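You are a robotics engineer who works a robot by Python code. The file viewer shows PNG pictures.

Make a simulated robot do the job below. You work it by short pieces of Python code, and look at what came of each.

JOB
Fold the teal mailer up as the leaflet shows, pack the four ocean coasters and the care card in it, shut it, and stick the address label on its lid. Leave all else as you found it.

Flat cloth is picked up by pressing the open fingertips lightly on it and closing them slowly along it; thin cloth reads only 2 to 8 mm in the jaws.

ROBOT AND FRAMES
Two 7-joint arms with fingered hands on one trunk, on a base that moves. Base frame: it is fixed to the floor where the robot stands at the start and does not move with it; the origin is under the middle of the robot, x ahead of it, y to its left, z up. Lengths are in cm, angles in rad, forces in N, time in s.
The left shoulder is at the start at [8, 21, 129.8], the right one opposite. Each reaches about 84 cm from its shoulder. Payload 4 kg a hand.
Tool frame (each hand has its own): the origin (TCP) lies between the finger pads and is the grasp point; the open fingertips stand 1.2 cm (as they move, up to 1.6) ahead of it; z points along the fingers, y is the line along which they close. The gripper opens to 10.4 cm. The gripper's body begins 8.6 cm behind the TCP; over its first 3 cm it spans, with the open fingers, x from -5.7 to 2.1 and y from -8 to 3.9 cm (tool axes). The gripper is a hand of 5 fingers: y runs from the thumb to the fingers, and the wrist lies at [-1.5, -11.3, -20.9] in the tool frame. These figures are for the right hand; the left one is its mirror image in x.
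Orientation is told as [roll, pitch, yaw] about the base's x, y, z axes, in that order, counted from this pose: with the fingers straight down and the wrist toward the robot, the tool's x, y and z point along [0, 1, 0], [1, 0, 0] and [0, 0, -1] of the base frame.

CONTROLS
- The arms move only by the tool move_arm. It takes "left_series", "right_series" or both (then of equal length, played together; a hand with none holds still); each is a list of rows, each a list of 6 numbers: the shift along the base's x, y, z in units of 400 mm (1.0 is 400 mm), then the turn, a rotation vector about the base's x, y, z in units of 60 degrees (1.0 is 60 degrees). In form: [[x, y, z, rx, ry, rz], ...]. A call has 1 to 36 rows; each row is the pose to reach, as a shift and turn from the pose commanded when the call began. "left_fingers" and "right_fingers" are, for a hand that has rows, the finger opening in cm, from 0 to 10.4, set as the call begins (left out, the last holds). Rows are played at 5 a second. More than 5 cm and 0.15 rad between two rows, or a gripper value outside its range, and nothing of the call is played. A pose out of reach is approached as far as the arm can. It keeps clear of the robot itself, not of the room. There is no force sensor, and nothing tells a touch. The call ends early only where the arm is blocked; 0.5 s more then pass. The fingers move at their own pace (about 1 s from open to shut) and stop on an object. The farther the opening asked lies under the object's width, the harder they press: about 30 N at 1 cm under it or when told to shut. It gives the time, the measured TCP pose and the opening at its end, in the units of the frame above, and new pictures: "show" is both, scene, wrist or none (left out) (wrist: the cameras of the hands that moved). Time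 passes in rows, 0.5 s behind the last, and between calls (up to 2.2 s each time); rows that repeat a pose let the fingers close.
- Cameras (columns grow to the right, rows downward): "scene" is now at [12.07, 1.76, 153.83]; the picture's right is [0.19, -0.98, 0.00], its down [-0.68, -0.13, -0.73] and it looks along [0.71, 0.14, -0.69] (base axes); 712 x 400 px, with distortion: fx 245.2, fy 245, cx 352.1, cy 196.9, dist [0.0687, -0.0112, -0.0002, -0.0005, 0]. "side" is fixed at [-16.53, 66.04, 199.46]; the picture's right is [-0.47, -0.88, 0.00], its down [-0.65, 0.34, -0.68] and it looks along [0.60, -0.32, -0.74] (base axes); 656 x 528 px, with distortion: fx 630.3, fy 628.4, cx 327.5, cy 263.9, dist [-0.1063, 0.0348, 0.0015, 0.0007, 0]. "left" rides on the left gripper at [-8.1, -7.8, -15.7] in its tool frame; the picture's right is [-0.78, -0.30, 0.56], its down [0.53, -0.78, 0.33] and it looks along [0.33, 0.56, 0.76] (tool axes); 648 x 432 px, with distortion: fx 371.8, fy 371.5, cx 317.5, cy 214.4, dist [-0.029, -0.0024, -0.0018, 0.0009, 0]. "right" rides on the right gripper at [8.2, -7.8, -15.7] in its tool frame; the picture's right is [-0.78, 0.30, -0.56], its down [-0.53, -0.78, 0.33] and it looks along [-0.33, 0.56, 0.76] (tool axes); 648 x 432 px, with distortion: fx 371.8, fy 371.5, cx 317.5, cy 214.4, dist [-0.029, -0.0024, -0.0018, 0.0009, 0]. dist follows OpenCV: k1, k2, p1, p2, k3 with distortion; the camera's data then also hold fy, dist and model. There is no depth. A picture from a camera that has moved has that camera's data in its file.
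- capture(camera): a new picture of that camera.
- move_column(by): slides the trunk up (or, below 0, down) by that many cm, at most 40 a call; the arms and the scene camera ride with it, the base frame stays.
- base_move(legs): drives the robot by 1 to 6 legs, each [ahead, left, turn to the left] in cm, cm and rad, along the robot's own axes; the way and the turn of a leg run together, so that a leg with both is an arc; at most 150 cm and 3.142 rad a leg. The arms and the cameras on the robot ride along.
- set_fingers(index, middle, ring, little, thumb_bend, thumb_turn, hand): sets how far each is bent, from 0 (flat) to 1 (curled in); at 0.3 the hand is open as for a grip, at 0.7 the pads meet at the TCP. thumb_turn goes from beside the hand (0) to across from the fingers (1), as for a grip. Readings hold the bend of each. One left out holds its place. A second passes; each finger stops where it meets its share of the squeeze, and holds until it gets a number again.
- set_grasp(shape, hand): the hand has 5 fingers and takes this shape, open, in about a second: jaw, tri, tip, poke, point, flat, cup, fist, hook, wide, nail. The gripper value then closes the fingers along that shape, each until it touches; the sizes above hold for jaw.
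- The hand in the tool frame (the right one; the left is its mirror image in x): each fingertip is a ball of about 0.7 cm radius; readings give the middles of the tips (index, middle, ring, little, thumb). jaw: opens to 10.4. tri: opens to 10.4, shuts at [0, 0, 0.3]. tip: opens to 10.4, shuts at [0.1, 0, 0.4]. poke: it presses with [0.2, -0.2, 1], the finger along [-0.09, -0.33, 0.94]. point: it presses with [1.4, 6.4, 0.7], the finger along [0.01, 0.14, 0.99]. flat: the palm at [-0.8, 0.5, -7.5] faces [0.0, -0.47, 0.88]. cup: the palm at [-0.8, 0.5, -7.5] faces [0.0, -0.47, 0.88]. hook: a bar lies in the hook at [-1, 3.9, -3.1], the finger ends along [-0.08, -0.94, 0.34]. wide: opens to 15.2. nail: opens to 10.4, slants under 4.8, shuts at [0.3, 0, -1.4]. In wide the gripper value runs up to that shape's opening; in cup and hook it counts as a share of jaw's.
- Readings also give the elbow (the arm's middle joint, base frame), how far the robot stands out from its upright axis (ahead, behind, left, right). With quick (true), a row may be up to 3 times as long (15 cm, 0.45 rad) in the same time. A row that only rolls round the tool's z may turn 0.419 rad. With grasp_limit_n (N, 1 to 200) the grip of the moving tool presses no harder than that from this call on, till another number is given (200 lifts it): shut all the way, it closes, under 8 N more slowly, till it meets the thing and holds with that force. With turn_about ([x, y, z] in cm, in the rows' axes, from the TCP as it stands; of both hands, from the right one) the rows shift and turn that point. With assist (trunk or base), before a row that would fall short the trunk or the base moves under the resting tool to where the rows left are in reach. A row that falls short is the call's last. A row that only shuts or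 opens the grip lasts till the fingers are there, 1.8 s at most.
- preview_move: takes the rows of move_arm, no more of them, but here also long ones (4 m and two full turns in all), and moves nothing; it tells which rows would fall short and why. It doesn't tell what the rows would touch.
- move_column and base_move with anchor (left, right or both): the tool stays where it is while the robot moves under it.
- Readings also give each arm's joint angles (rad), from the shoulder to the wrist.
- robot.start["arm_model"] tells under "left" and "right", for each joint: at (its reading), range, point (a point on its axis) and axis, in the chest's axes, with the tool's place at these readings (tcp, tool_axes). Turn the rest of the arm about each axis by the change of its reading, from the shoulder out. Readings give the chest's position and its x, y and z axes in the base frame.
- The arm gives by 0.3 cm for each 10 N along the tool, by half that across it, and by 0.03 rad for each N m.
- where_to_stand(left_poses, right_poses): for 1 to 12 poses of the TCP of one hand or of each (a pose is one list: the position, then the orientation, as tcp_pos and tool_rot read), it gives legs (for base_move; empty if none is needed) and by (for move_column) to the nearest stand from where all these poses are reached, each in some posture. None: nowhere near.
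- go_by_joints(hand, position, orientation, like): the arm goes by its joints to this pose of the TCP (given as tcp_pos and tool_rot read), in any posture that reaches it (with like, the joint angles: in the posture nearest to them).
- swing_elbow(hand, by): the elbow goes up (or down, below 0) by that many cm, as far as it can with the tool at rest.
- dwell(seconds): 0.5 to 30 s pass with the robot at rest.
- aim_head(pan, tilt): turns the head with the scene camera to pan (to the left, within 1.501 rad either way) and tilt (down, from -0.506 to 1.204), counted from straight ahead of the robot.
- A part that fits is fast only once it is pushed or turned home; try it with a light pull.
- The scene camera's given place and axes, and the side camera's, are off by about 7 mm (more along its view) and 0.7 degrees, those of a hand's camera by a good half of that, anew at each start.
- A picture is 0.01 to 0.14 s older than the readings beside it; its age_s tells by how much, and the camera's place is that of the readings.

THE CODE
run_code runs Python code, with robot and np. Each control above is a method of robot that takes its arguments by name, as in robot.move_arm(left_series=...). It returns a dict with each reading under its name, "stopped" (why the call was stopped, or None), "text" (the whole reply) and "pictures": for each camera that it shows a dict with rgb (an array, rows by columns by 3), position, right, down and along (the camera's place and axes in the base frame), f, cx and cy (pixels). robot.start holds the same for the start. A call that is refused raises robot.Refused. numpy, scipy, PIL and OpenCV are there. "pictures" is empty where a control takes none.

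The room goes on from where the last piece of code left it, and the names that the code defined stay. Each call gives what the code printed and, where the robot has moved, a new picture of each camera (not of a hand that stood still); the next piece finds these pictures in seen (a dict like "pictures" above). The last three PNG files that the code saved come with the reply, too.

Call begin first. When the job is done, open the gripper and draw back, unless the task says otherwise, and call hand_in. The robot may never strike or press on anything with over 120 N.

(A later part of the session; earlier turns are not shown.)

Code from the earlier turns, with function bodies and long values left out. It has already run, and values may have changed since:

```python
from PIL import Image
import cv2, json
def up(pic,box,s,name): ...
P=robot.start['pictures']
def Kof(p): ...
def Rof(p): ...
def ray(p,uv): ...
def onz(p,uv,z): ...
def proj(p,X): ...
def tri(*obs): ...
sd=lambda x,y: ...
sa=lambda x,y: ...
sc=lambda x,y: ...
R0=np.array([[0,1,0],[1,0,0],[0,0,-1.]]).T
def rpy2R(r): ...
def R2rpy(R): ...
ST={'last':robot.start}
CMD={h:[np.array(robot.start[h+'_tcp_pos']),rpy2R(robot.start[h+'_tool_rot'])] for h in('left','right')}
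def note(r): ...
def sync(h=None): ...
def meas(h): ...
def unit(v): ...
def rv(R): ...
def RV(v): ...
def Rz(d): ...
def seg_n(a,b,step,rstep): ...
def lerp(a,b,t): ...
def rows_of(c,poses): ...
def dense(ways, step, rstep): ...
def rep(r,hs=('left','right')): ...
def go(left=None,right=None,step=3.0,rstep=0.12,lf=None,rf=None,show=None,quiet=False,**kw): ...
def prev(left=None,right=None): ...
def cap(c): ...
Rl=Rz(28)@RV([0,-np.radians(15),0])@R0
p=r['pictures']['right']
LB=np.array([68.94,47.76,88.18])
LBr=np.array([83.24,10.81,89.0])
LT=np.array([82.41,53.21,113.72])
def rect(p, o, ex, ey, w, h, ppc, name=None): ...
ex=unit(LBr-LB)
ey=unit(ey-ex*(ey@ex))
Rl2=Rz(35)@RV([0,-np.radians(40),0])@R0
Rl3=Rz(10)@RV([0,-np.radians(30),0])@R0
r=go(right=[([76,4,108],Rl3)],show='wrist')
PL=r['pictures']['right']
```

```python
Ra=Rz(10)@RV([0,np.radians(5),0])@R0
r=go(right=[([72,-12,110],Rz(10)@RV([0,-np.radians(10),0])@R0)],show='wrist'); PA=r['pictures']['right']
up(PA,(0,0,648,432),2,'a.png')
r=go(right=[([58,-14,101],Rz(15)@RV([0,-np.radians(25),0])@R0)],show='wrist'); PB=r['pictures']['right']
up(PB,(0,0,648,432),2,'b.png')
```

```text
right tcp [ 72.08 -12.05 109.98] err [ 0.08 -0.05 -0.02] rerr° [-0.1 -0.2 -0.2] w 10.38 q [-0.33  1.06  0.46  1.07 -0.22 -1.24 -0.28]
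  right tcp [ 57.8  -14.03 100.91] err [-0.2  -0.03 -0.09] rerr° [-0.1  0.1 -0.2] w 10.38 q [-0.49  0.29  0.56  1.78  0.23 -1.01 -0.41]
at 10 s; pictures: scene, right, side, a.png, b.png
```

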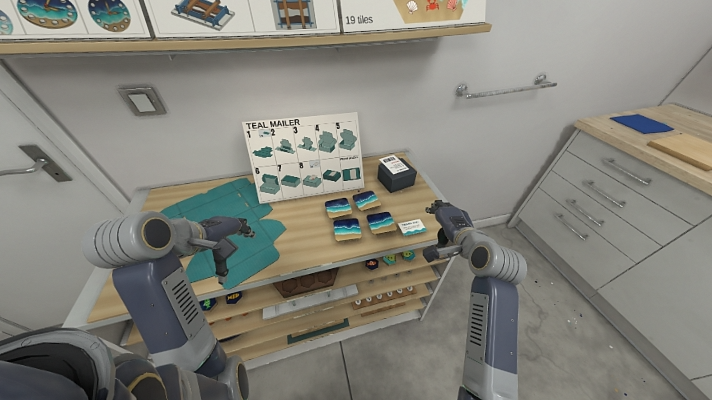

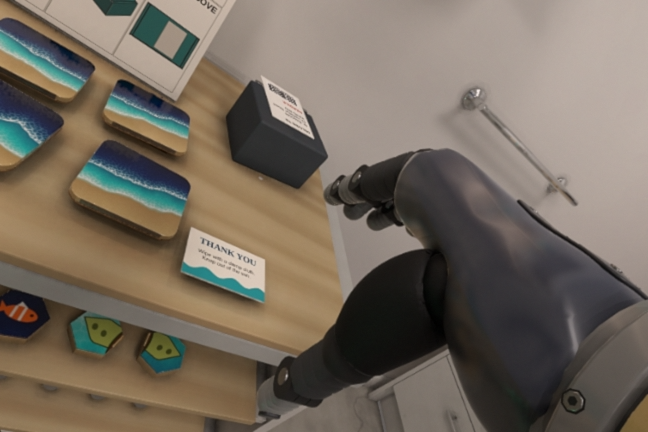

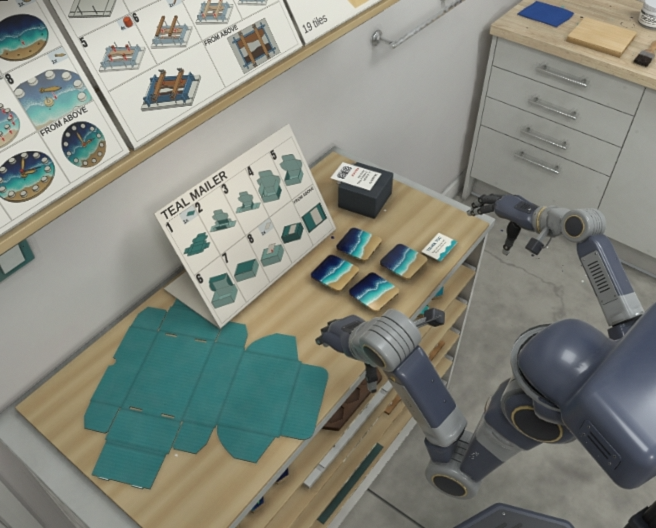

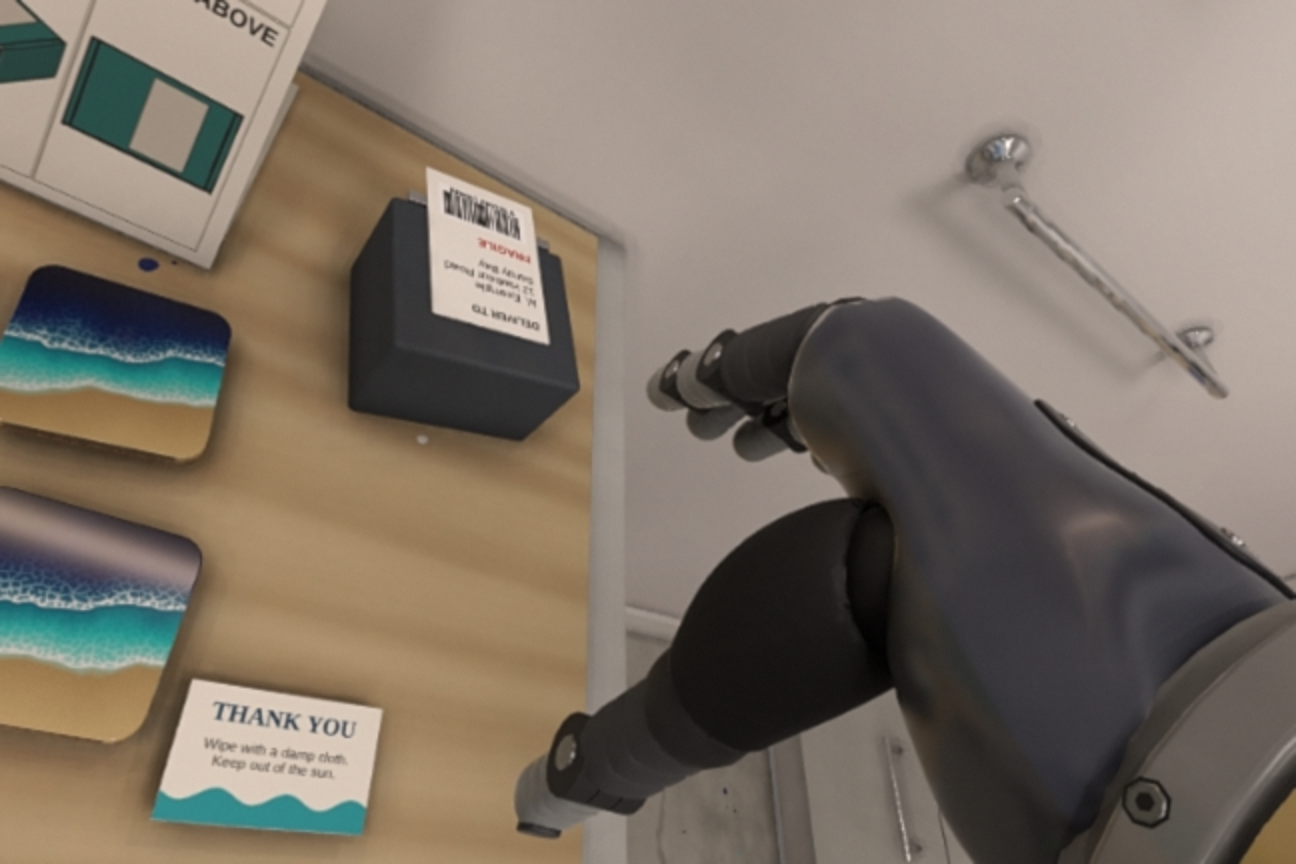

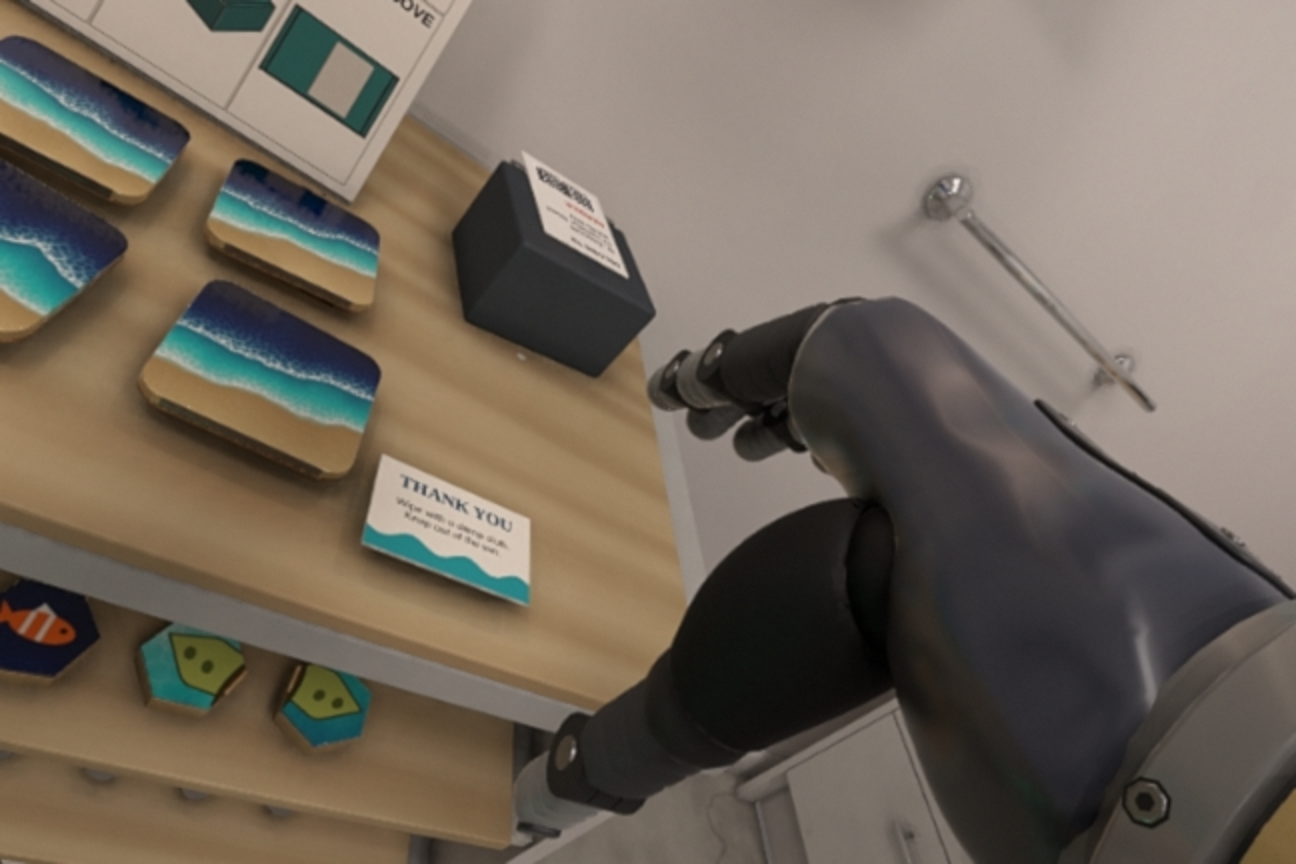

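```python
h=lambda x,y:(x/2,y/2)
P0=P['right']
print('white dot',tri((PA,h(422,439)),(PB,h(521,356)),(P0,(251,108))))
print('blue dot',tri((PA,h(148,264)),(PL,(131,316)),(P0,(130,36))))
for n,a,b,c in [('card TL',(192,679),(382,454),(186,197)),('card TR',(383,709),(531,520),(254,209)),('card BR',(362,836),(529,606),(254,252)),('card BL',(151,820),(361,543),(182,244))]:
    print(n,tri((PA,h(*a)),(PB,h(*b)),(P0,c)))
for n,a,b,c in [('lab farL',(426,167),(522,150),(261,239)),('lab farR',(531,208),(596,199),(305,251)),('lab nearR',(550,345),(629,279),(337,323)),('lab nearL',(433,314),(545,233),(289,320))]:
    print(n,tri((PA,h(*a)),(PB,h(*b)),(PL,c)))
for n,a,b in [('blk top nearR',(580,388),(655,314)),('blk bot nearR',(523,440),(598,377)),('blk bot nearL',(349,408),(464,319)),('blk top farL',(392,198),(503,160))]:
    print(n,tri((PA,h(*a)),(PB,h(*b))))
print('leaflet BR',tri((PA,h(209,268)),(PB,h(351,202)),(PL,(160,312))))
```

```text
white dot (array([88.74, -6.13, 86.51]), [0.06, 0.03, 0.09])
blue dot (array([86.42, 11.21, 86.15]), [0.06, 0.09, 0.09])
card TL (array([70.46, -5.36, 87.58]), [0.02, 0.01, 0.02])
card TR (array([ 74.07, -13.05,  87.57]), [0.02, 0.04, 0.03])
card BR (array([ 69.07, -15.38,  87.48]), [0.05, 0.03, 0.08])
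card BL (array([65.49, -7.7 , 87.43]), [0.07, 0.04, 0.09])
lab farL (array([99.75,  4.82, 93.93]), [0.15, 0.13, 0.13])
lab farR (array([104.35,  -1.35,  93.81]), [0.07, 0.04, 0.06])
lab nearR (array([95.11, -8.05, 93.75]), [0.1, 0.09, 0.09])
lab nearL (array([90.6 , -1.91, 93.66]), [0.11, 0.11, 0.12])
blk top nearR (array([ 94.06, -11.18,  93.59]), [0.01, 0.01])
blk bot nearR (array([ 93.87, -11.2 ,  86.79]), [0.01, 0.01])
blk bot nearL (array([87.08, -1.75, 86.65]), [0.03, 0.03])
blk top farL (array([95.08,  4.27, 94.01]), [0.02, 0.02])
leaflet BR (array([88.34,  9.18, 86.82]), [0.08, 0.06, 0.08])
at 10 s; pictures: none, as the robot has not moved
```

```python
go(right=[([42,-28,112],R0)],left=[([40,32,112],R0)])
th=np.radians(25.5); nT=np.array([np.cos(th),np.sin(th),0]); vT=np.array([-np.sin(th),np.cos(th),0])
tgt=12*nT+20*vT
print(tgt)
r=note(robot.base_move(legs=[[0,0,th],[12,20,0]])); print(r['text']); sync()
r=note(robot.aim_head(pan=0.1,tilt=0.85))
```

```text
left tcp [ 39.91  32.   112.04] err [-0.09  0.    0.04] rerr° [-0.2  0.1  0. ] w 10.37 q [ 1.06  0.7  -0.57  2.18  0.72 -2.01  0.1 ]
  right tcp [ 41.91 -27.69 111.84] err [-0.09  0.31 -0.16] rerr° [-0.  -0.2 -0.1] w 10.38 q [-0.55  1.02  1.08  2.19 -0.61 -2.01 -1.01]
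[ 2.22 23.22  0.  ]
time_s: 16.7
left_tcp_pos: [24.01, 69.54, 112.0]
left_tool_rot: [-0.001, 0.002, 0.451]
left_gripper_width: 10.37
left_shape: jaw
left_bend: [0.3, 0.3, 0.3, 0.3, 0.3, 0.97]
left_fingertips: [[-0.64, 5.81, 0.3], [1.11, 5.93, 0.42], [2.72, 6.02, 0.02], [4.24, 5.68, -1.81], [-0.03, -5.86, 0.19]]
left_joint angles: [1.056, 0.709, -0.572, 2.183, 0.728, -2.016, 0.099]
left_elbow: [0.22, 63.75, 106.05]
right_tcp_pos: [51.77, 16.63, 111.94]
right_tool_rot: [0.001, -0.004, 0.449]
right_gripper_width: 10.38
right_shape: jaw
right_bend: [0.3, 0.3, 0.3, 0.3, 0.3, 0.97]
right_fingertips: [[0.64, 5.77, 0.26], [-1.06, 5.9, 0.44], [-2.82, 5.92, 0.11], [-4.36, 5.76, -1.8], [-0.01, -5.95, 0.16]]
right_joint angles: [-0.552, 1.026, 1.073, 2.19, -0.606, -2.012, -1.007]
right_elbow: [30.36, 29.98, 113.38]
trunk travel left (down, up): [-67.4, 16.6]
robot x, y, heading: [1.75, 22.86, 0.449]
stands out: [49.6, 27.0, 44.6, 34.0]
chest position: [2.17, 23.56, 129.86]
chest axes: [[0.9003, 0.4353, -0.0024], [-0.4353, 0.9003, -0.0011], [0.0017, 0.002, 1.0]]
head pan, tilt: [0.188, 0.756]
at 18 s; pictures: scene, right, left, side
```

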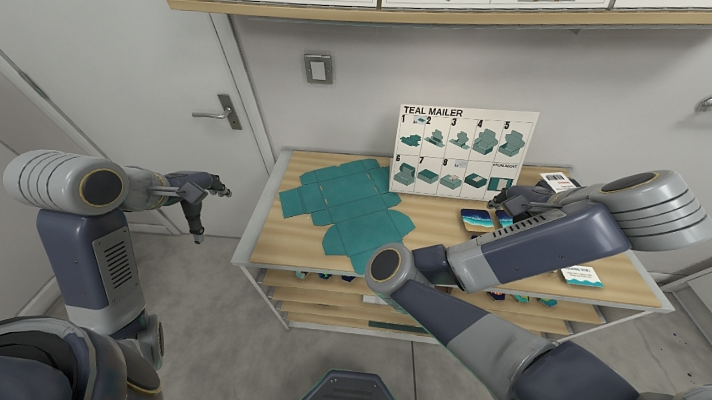

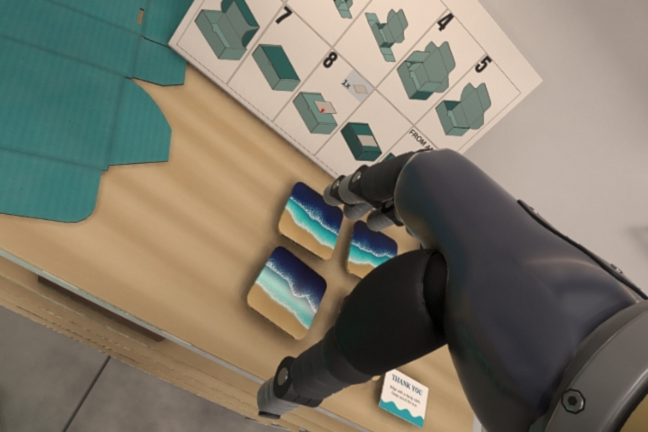

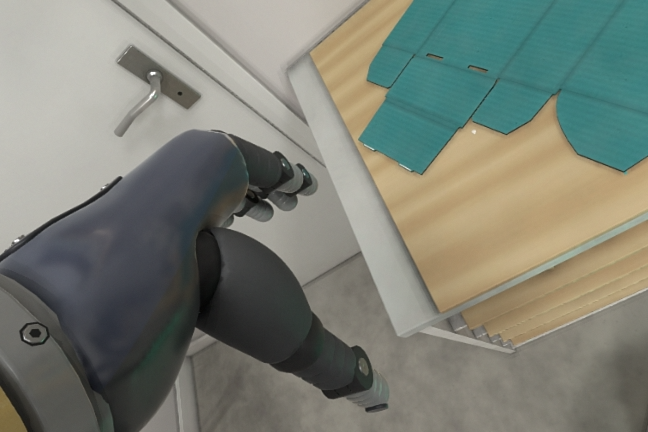

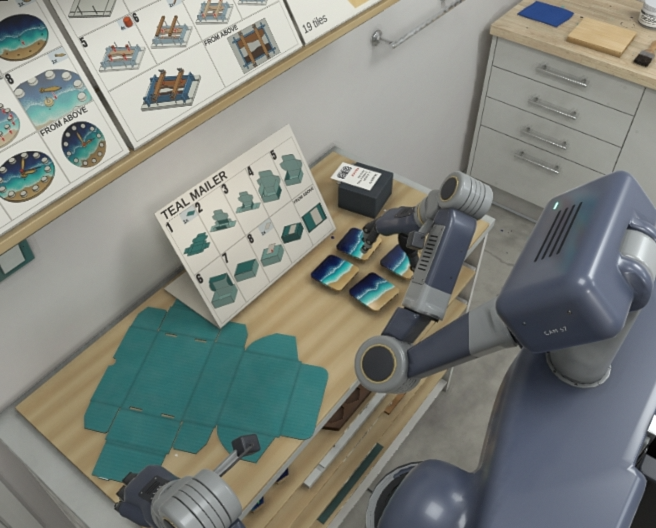

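```python
RT=Rz(25.5)
def W(p): return RT@np.array(p,float)      # table frame -> base frame
def Tf(p): return (np.array(p,float)@RT)   # base -> table frame
def Rx(d): return RV([np.radians(d),0,0])
def Ry(d): return RV([0,np.radians(d),0])
def O(yaw=0,pitch=0,roll=0): return Rz(yaw)@Ry(pitch)@Rx(roll)@R0   # table frame orientation; pitch<0: fingers point forward
def TW(w): return None if w is None else [(W(p),None if R is None else RT@R) for p,R in w]
def gt(left=None,right=None,**k): return go(left=TW(left),right=TW(right),**k)
def pt(left=None,right=None): return prev(left=TW(left),right=TW(right))
def cur(h): return Tf(CMD[h][0]),RT.T@CMD[h][1]
def mT(h): p,R=meas(h); return Tf(p),RT.T@R
def rep(r,hs=('left','right')):
    for h in hs:
        p,R=meas(h); print(' ',h,'tcpT',Tf(p),'err',Tf(p-CMD[h][0]),'rerr°',Tf(np.degrees(rv(R@CMD[h][1].T))).round(1),'w',r[h+'_gripper_width'],'q',np.array(r[h+'_joint angles']),'elbT',Tf(r[h+'_elbow']).round(0))
AM=robot.start['arm_model']
def fk(h,q):
    m=AM[h];R=np.eye(3);t=np.zeros(3);pts=[];axs=[]
    for i in range(7):
        p=R@np.array(m['point'][i])+t;a=R@unit(m['axis'][i]);pts.append(p);axs.append(a)
        Ri=RV(a*(q[i]-m['at'][i]));R=Ri@R;t=Ri@(t-p)+p
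    return R@np.array(m['tcp'])+t,R@np.array(m['tool_axes']).T,np.array(pts),np.array(axs)
def chest(r=None):
    r=r or ST['last']; return np.array(r['chest position']),np.array(r['chest axes']).T
for hh in('left','right'):
    c,A=chest();p,R,pts,_=fk(hh,ST['last'][hh+'_joint angles']);print(c+A@p,meas(hh)[0],c+A@pts[3])
r=note(robot.move_column(by=8)); sync()
def gj(h,p,R,like):
    r=note(robot.go_by_joints(hand=h,position=list(map(float,W(p))),orientation=list(map(float,R2rpy(RT@R))),like=list(map(float,like))))
    if r['stopped']: print('STOPPED',r['stopped']); sync(h)
    else: CMD[h]=[W(p),RT@R]
    rep(r,[h]); return r
gj('right',[62,2,114],O(10),[-0.2,0.6,-0.3,1.7,0.1,-1.6,0.0])
gj('left',[62,48,114],O(-10),[-0.2,0.6,0.3,1.7,-0.1,-1.6,0.0]);
```

```text
[ 23.8   69.42 112.24] [ 24.02  69.5  112.01] [  0.1   63.97 106.  ]
[ 51.58  16.44 111.99] [ 51.72  16.69 111.95] [ 30.34  30.02 113.51]
  right tcpT [ 61.97   2.1  114.08] err [-0.03  0.1   0.08] rerr° [-0.2  0.1  0.1] w 10.38 q [ 0.11  0.52 -0.1   1.92  0.16 -1.8  -0.09] elbT [ 33.  -2. 111.]
  left tcpT [ 62.14  48.13 113.99] err [ 0.14  0.13 -0.01] rerr° [0.  0.  0.2] w 10.37 q [ 0.14  0.57  0.21  1.85  0.2  -1.83 -0.42] elbT [ 34.  43. 111.]
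at 24 s; pictures: scene, right, left, side
```

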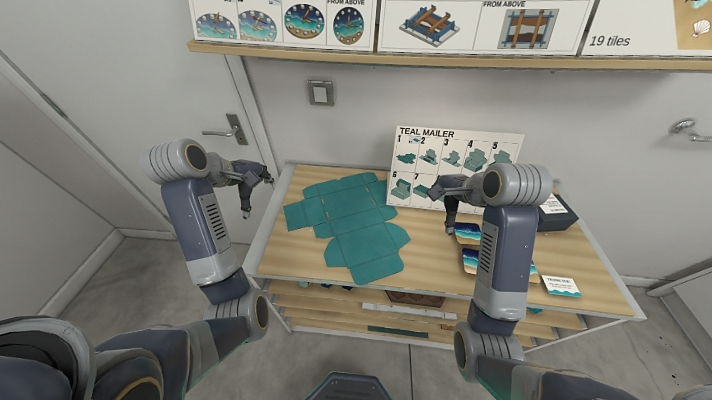

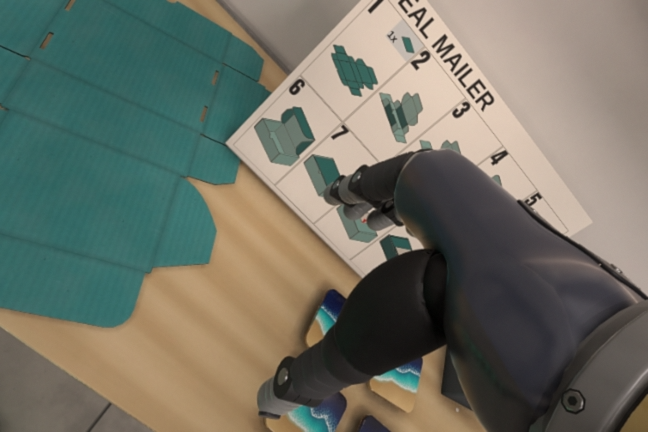

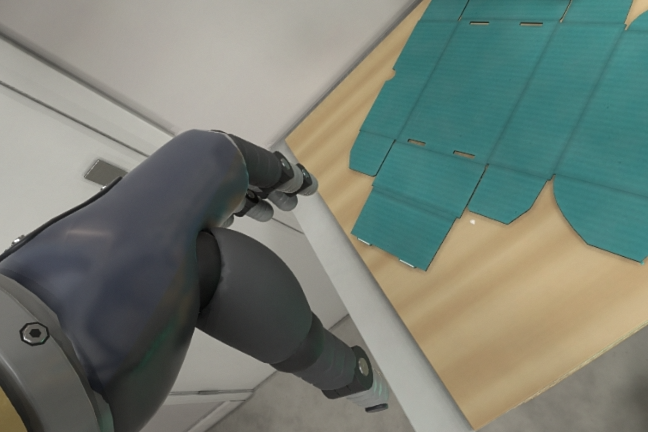

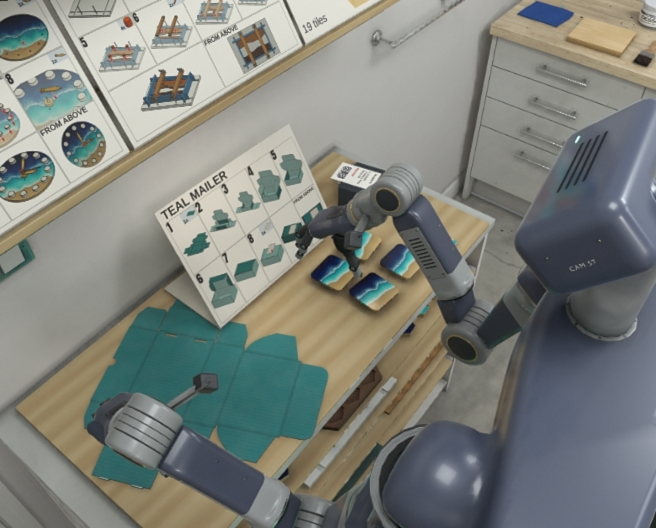

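```python
V=[dict(seen['left']),dict(seen['right'])]
r=note(robot.base_move(legs=[[6,4,0]])); sync(); print(r['robot x, y, heading'],Tf(r['chest position']))
r=gt(left=[([78,38,102],O(-15,-10))],show='wrist'); V.append(r['pictures']['left'])
up(V[-1],(0,0,648,432),2,'a.png')
r=gt(left=[([80,40,95],O(-35,-30))],show='wrist'); V.append(r['pictures']['left'])
up(V[-1],(0,0,648,432),2,'b.png')
```

```text
[5.84, 29.57, 0.455] [ 18.34  24.32 137.84]
  left tcpT [ 77.82  37.89 102.12] err [-0.18 -0.11  0.12] rerr° [-0.  -0.1 -0. ] w 10.37 q [-0.13  0.41  0.1   1.48  0.16 -1.09 -0.26] elbT [ 35.  44. 109.]
  left tcpT [79.99 39.86 95.32] err [-0.01 -0.14  0.32] rerr° [-0.1 -0.2  0. ] w 10.37 q [ 0.09  0.37  0.14  1.09  1.09 -0.85 -1.36] elbT [ 35.  46. 109.]
at 30 s; pictures: scene, right, left, side, a.png, b.png
```

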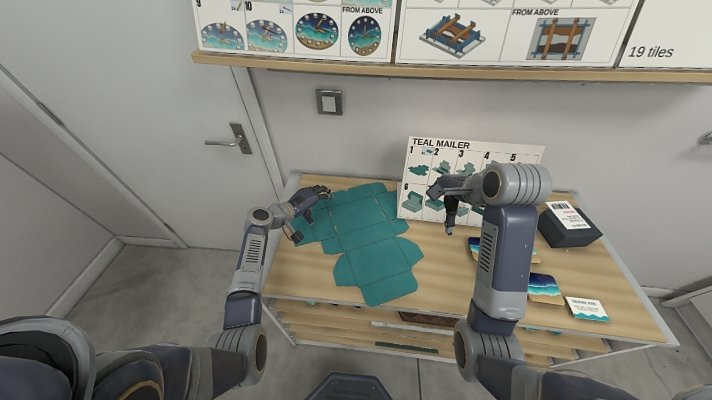

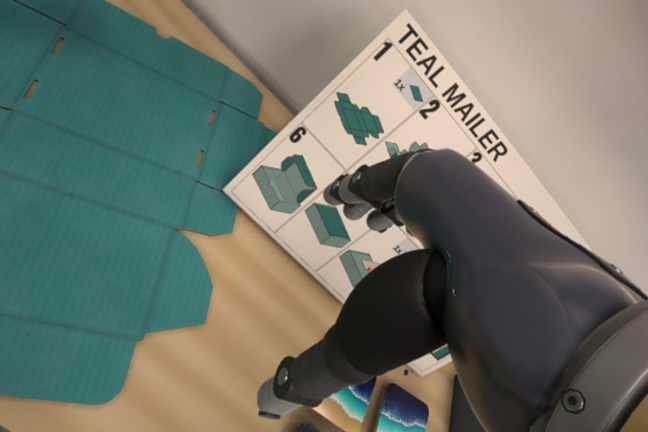

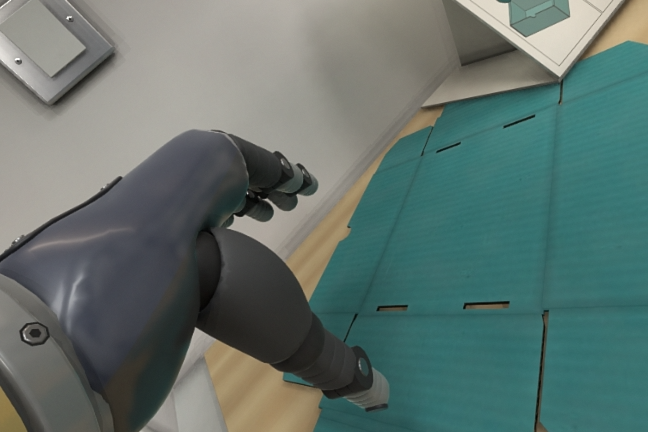

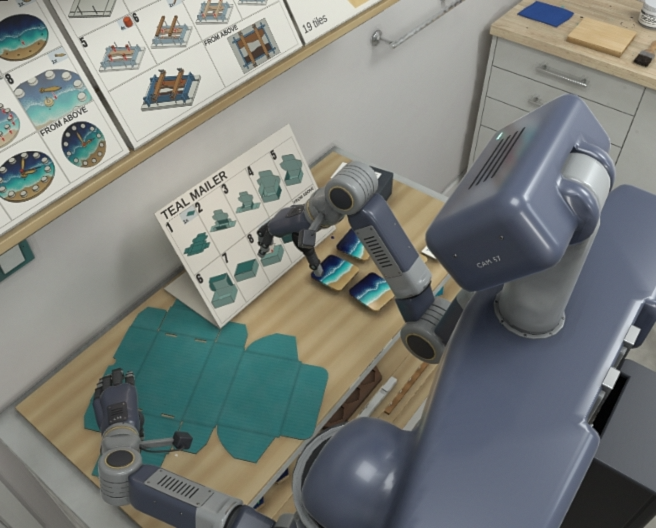

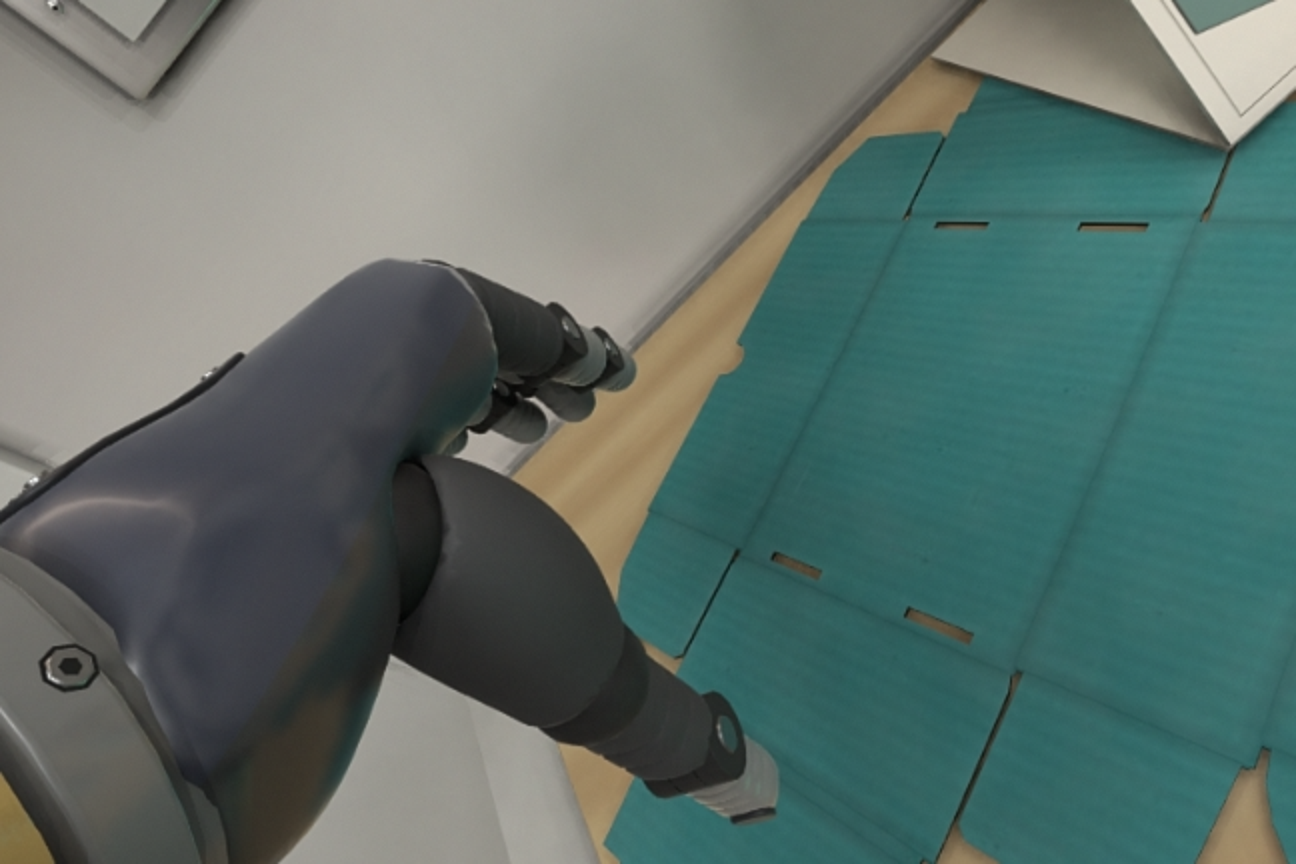

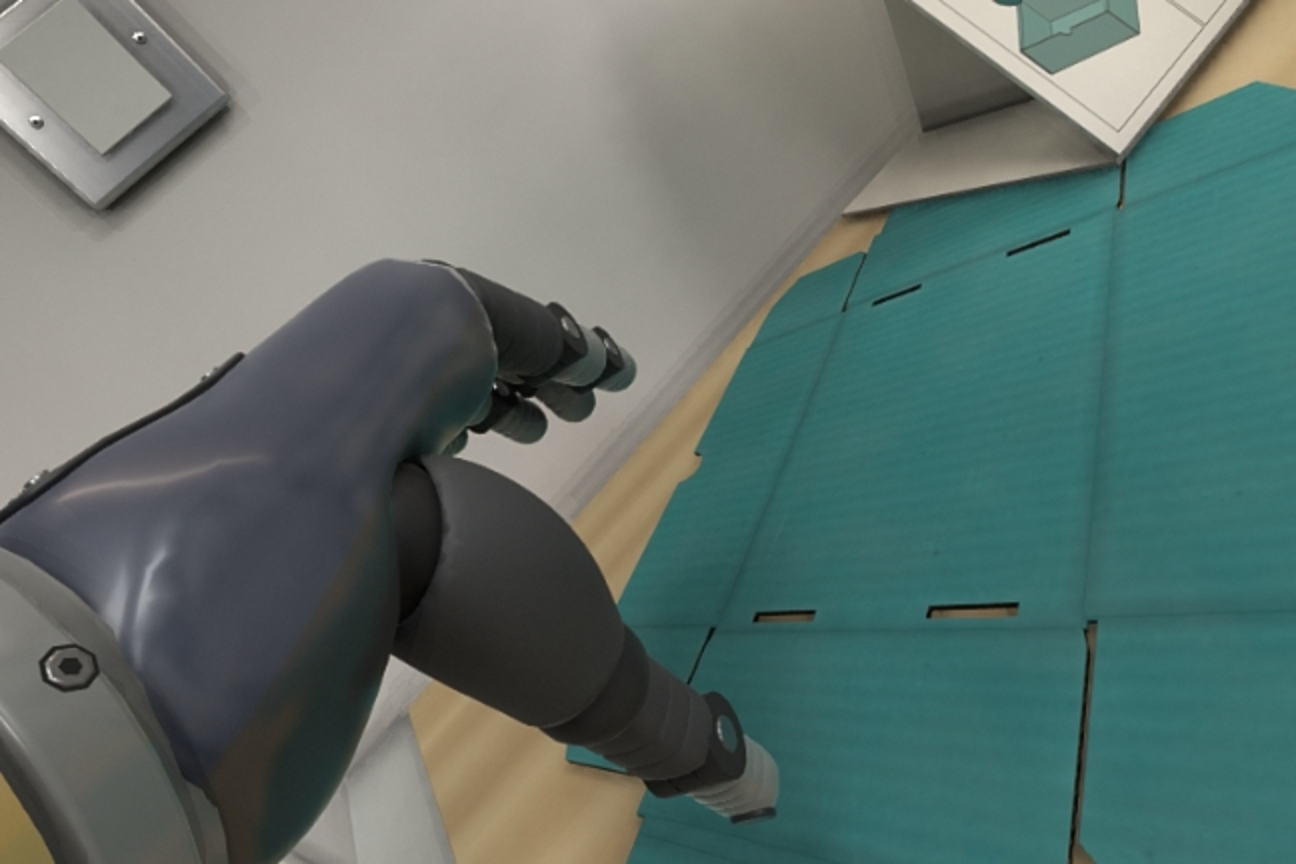

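```python
CAL=[]
def grab(h):
    p=dict(cap(h)); p['tool']=meas(h); p['h']=h; CAL.append(p); return p
grab('left')
gt(right=[([62,-8,114],O(0))],quiet=True)
for p,R in [([76,36,104],O(-30,-15)),([70,28,108],O(-50,-20)),([66,24,110],O(-10,-20)),([72,30,106],O(10,0)),([64,30,104],O(-25,5,-10)),([70,18,110],O(-30,-25,15)),([66,36,114],O(0,-10,-20))]:
    gt(left=[(p,R)]); robot.dwell(seconds=0.5); note(robot.dwell(seconds=0.5)); grab('left')
gt(left=[([62,50,114],O(-10))],quiet=True)
for p,R in [([68,14,108],O(0,-10)),([72,20,104],O(25,-10)),([70,8,106],O(45,-20)),([66,-2,106],O(10,-25)),([64,16,104],O(-15,0,10)),([70,-6,108],O(30,-5,15)),([68,22,112],O(10,-20,-15)),([66,-16,106],O(20,0))]:
    gt(right=[(p,R)]); note(robot.dwell(seconds=1)); grab('right')
gt(right=[([62,-2,114],O(10))])
ims=[cv2.resize(p['rgb'],(324,216)) for p in CAL]
Image.fromarray(np.vstack([np.hstack(ims[i*4:i*4+4]) for i in range(4)])).save('a.png')
```

```text
left tcpT [ 75.82  35.76 104.18] err [-0.18 -0.24  0.18] rerr° [-0.  -0.   0.1] w 10.37 q [-0.03  0.37  0.04  1.55  0.45 -1.13 -0.56] elbT [ 35.  45. 109.]
  left tcpT [ 69.87  27.72 107.99] err [-0.13 -0.28 -0.01] rerr° [-0.1 -0.   0. ] w 10.37 q [-0.07  0.33 -0.02  1.71  0.68 -1.27 -0.72] elbT [ 33.  45. 109.]
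  left tcpT [ 65.92  23.84 110.1 ] err [-0.08 -0.16  0.1 ] rerr° [ 0.  -0.2  0.1] w 10.37 q [-0.46  0.2  -0.19  1.94 -0.4  -1.24  0.44] elbT [ 30.  44. 108.]
  left tcpT [ 71.83  29.81 106.1 ] err [-0.17 -0.19  0.1 ] rerr° [ 0.1 -0.  -0.1] w 10.37 q [-0.39  0.51 -0.06  1.58 -0.33 -1.54  0.54] elbT [ 37.  40. 111.]
  left tcpT [ 64.03  30.01 104.16] err [0.03 0.01 0.16] rerr° [-0.1 -0.4 -0. ] w 10.37 q [-0.23  0.31  0.02  1.79  0.26 -1.57 -0.1 ] elbT [ 32.  43. 109.]
  left tcpT [ 70.02  17.9  110.23] err [ 0.02 -0.1   0.23] rerr° [-0.  -0.2  0.1] w 10.37 q [-0.51  0.32 -0.23  1.73 -0.41 -1.03  0.22] elbT [ 33.  42. 109.]
  left tcpT [ 65.94  36.   114.11] err [-0.06 -0.    0.11] rerr° [ 0.2  0.1 -0.2] w 10.37 q [-0.14  0.27  0.13  2.1   0.24 -1.52  0.18] elbT [ 31.  44. 108.]
  right tcpT [ 67.95  13.86 108.13] err [-0.05 -0.14  0.13] rerr° [ 0.2 -0.1 -0.2] w 10.38 q [-0.1   0.24 -0.25  1.94 -0.21 -1.39  0.33] elbT [ 31.   3. 108.]
  right tcpT [ 71.85  19.82 104.1 ] err [-0.15 -0.18  0.1 ] rerr° [ 0.5 -0.3 -0. ] w 10.38 q [-0.05  0.33 -0.26  1.67  0.17 -1.16 -0.1 ] elbT [ 33.   3. 109.]
  right tcpT [ 69.75   7.82 106.17] err [-0.25 -0.18  0.17] rerr° [ 0.2  0.1 -0. ] w 10.38 q [ 0.33  0.29 -0.07  1.69  0.85 -1.39 -0.94] elbT [ 32.   1. 108.]
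  right tcpT [ 65.8   -2.12 106.33] err [-0.2  -0.12  0.33] rerr° [-0.1 -0.2 -0. ] w 10.38 q [ 0.41 -0.06  0.04  2.    0.64 -1.03 -0.69] elbT [ 22.   5. 108.]
  right tcpT [ 63.8   15.79 104.27] err [-0.2  -0.21  0.27] rerr° [ 0.  -0.2 -0.2] w 10.38 q [-0.02  0.16 -0.41  1.94 -0.23 -1.49  0.72] elbT [ 29.   3. 108.]
  right tcpT [ 70.16  -6.15 108.1 ] err [ 0.16 -0.15  0.1 ] rerr° [ 0.1  0.2 -0.3] w 10.38 q [ 0.6   0.62 -0.08  1.39  0.81 -1.73 -0.71] elbT [ 39.  -6. 112.]
  right tcpT [ 68.03  22.05 112.04] err [0.03 0.05 0.04] rerr° [ 0.2 -0.1  0.1] w 10.38 q [-0.21  0.36 -0.56  1.87 -0.55 -1.44  0.46] elbT [ 35.   4. 109.]
  right tcpT [ 66.   -16.25 106.06] err [ 0.   -0.25  0.06] rerr° [ 0.2 -0.4 -0.2] w 10.38 q [ 0.71  0.52 -0.02  1.56  0.56 -1.68 -0.86] elbT [ 35.  -6. 111.]
  right tcpT [ 61.84  -2.19 114.15] err [-0.16 -0.19  0.15] rerr° [-0.1 -0.3 -0.1] w 10.38 q [ 0.46  0.42 -0.13  2.1   0.36 -1.9  -0.27] elbT [ 35.  -2. 110.]
at 83 s; pictures: scene, right, left, side, a.png
```

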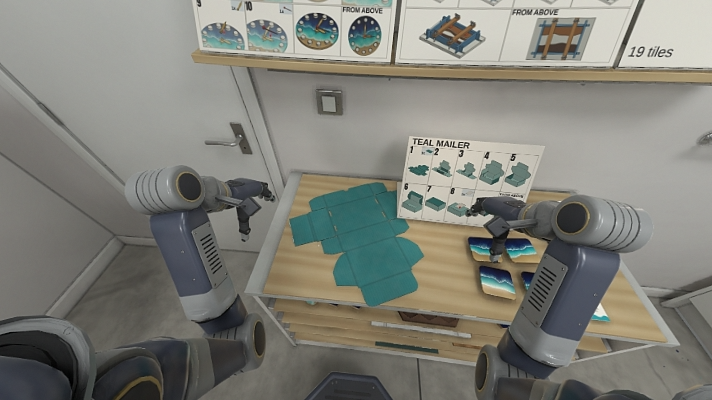

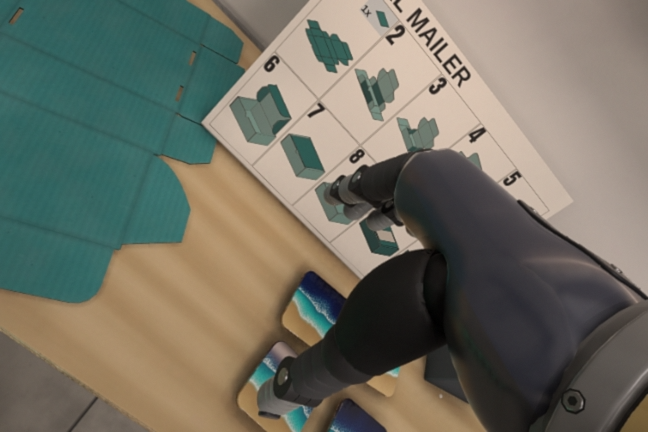

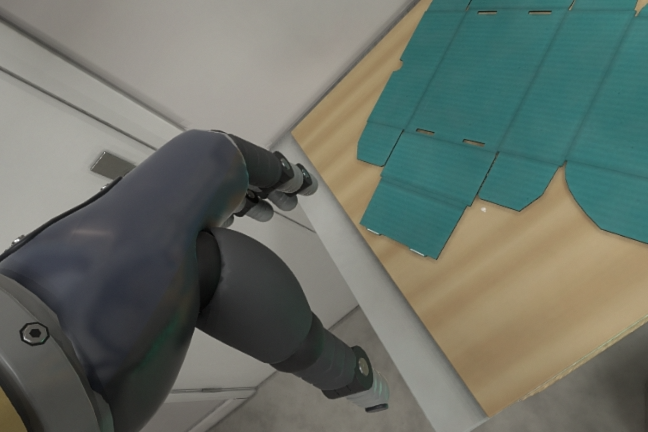

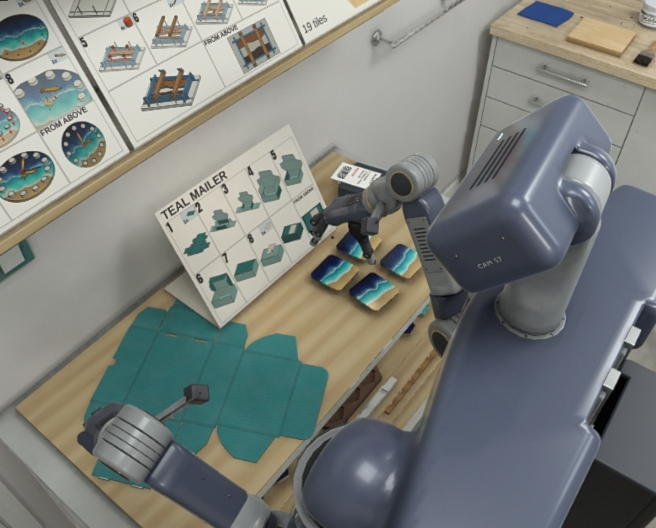

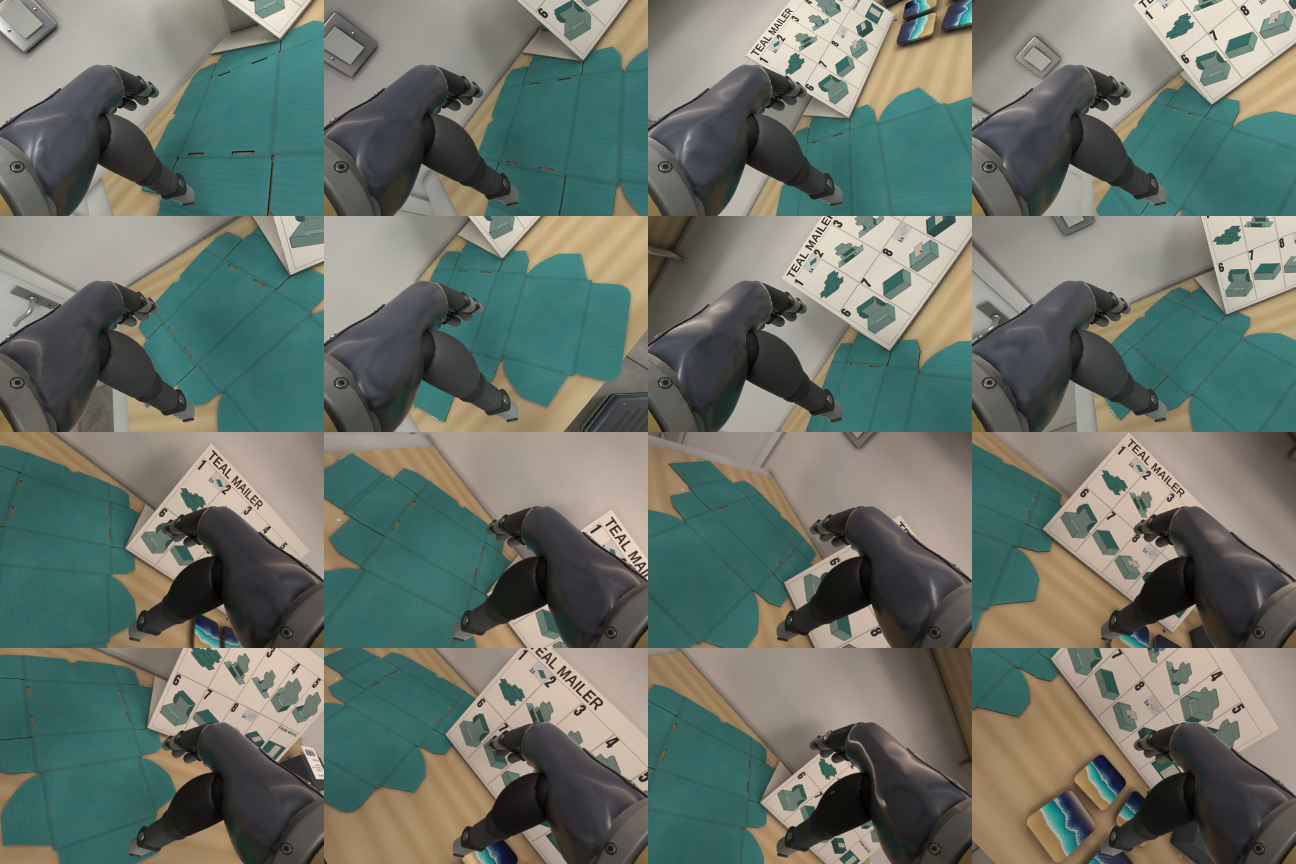

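```python
from scipy.optimize import least_squares
from scipy.sparse import lil_matrix
def handmask(h):
    st=np.array([p['rgb'] for p in CAL if p['h']==h]).astype(float)
    m=np.zeros((432,648),np.uint8)
    poly=np.array([(318,185),(360,160),(430,140),(470,150),(530,195),(648,280),(648,432),(465,432),(435,360),(330,405),(275,425),(250,415),(255,380),(325,320),(345,270),(385,245),(340,225)])
    if h=='left': poly=np.array([(325,180),(280,145),(205,120),(170,135),(110,180),(0,250),(0,432),(160,432),(200,340),(300,390),(370,420),(398,405),(392,365),(320,305),(295,260),(250,232),(305,215)])
    cv2.fillPoly(m,[poly],255); return m
HM={h:handmask(h) for h in('left','right')}
LB=np.array([73.5,46.6,86.8]); 
PLANES={'blank':(W([100,56,86.5]),W([0,-1,0]),W([-1,0,0]),50,50)}
# leaflet plane from two triangulated corners
print(Tf([88.34,9.18,86.82]))
c2=CAL[2];c8=CAL[8];c11=CAL[11]
def show_grid(ps,name,s=2):
    Image.fromarray(np.hstack([cv2.resize(p['rgb'],None,fx=s,fy=s,interpolation=cv2.INTER_CUBIC) for p in ps])).save(name)
Lbl=tri((c2,(404,234)),(c8,(250,221)),(c11,(143,195)));Ltl=tri((c2,(192,110)),(c8,(421,24)),(c11,(320,4)));print(Lbl,Ltl,Tf(Lbl[0]),Tf(Ltl[0]))
ex=unit(np.array([88.34,9.18,86.82])-Lbl[0]);ey=unit(Lbl[0]-Ltl[0]);ey=unit(ey-ex*(ey@ex))
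PLANES['leaf']=(Ltl[0]-ex-ey,ex,ey,43,32)
def rectm(p,pl,ppc):
    im=rect(p,*pl,ppc); q=dict(p); q['rgb']=np.dstack([255-HM[p['h']]]*3) if 'h' in p else np.full_like(p['rgb'],255); m=rect(q,*pl,ppc)[...,0]>250
    return im,m
ims=[rectm(CAL[i],PLANES['leaf'],14)[0] for i in (2,6,11,15)]
Image.fromarray(np.vstack([np.hstack(ims[:2]),np.hstack(ims[2:])])).save('a.png')
ims=[rectm(CAL[i],PLANES['blank'],12)[0] for i in (4,5,10,12)]
Image.fromarray(np.vstack([np.hstack(ims[:2]),np.hstack(ims[2:])])).save('b.png')
```

```text
[ 83.69 -29.75  86.82]
(array([71.11, 47.44, 87.86]), [1.06, 1.37, 0.38]) (array([ 85.88,  52.98, 113.16]), [0.29, 0.62, 0.34]) [84.61 12.21 87.86] [100.32  10.85 113.16]
at 83 s; pictures: a.png, b.png
```

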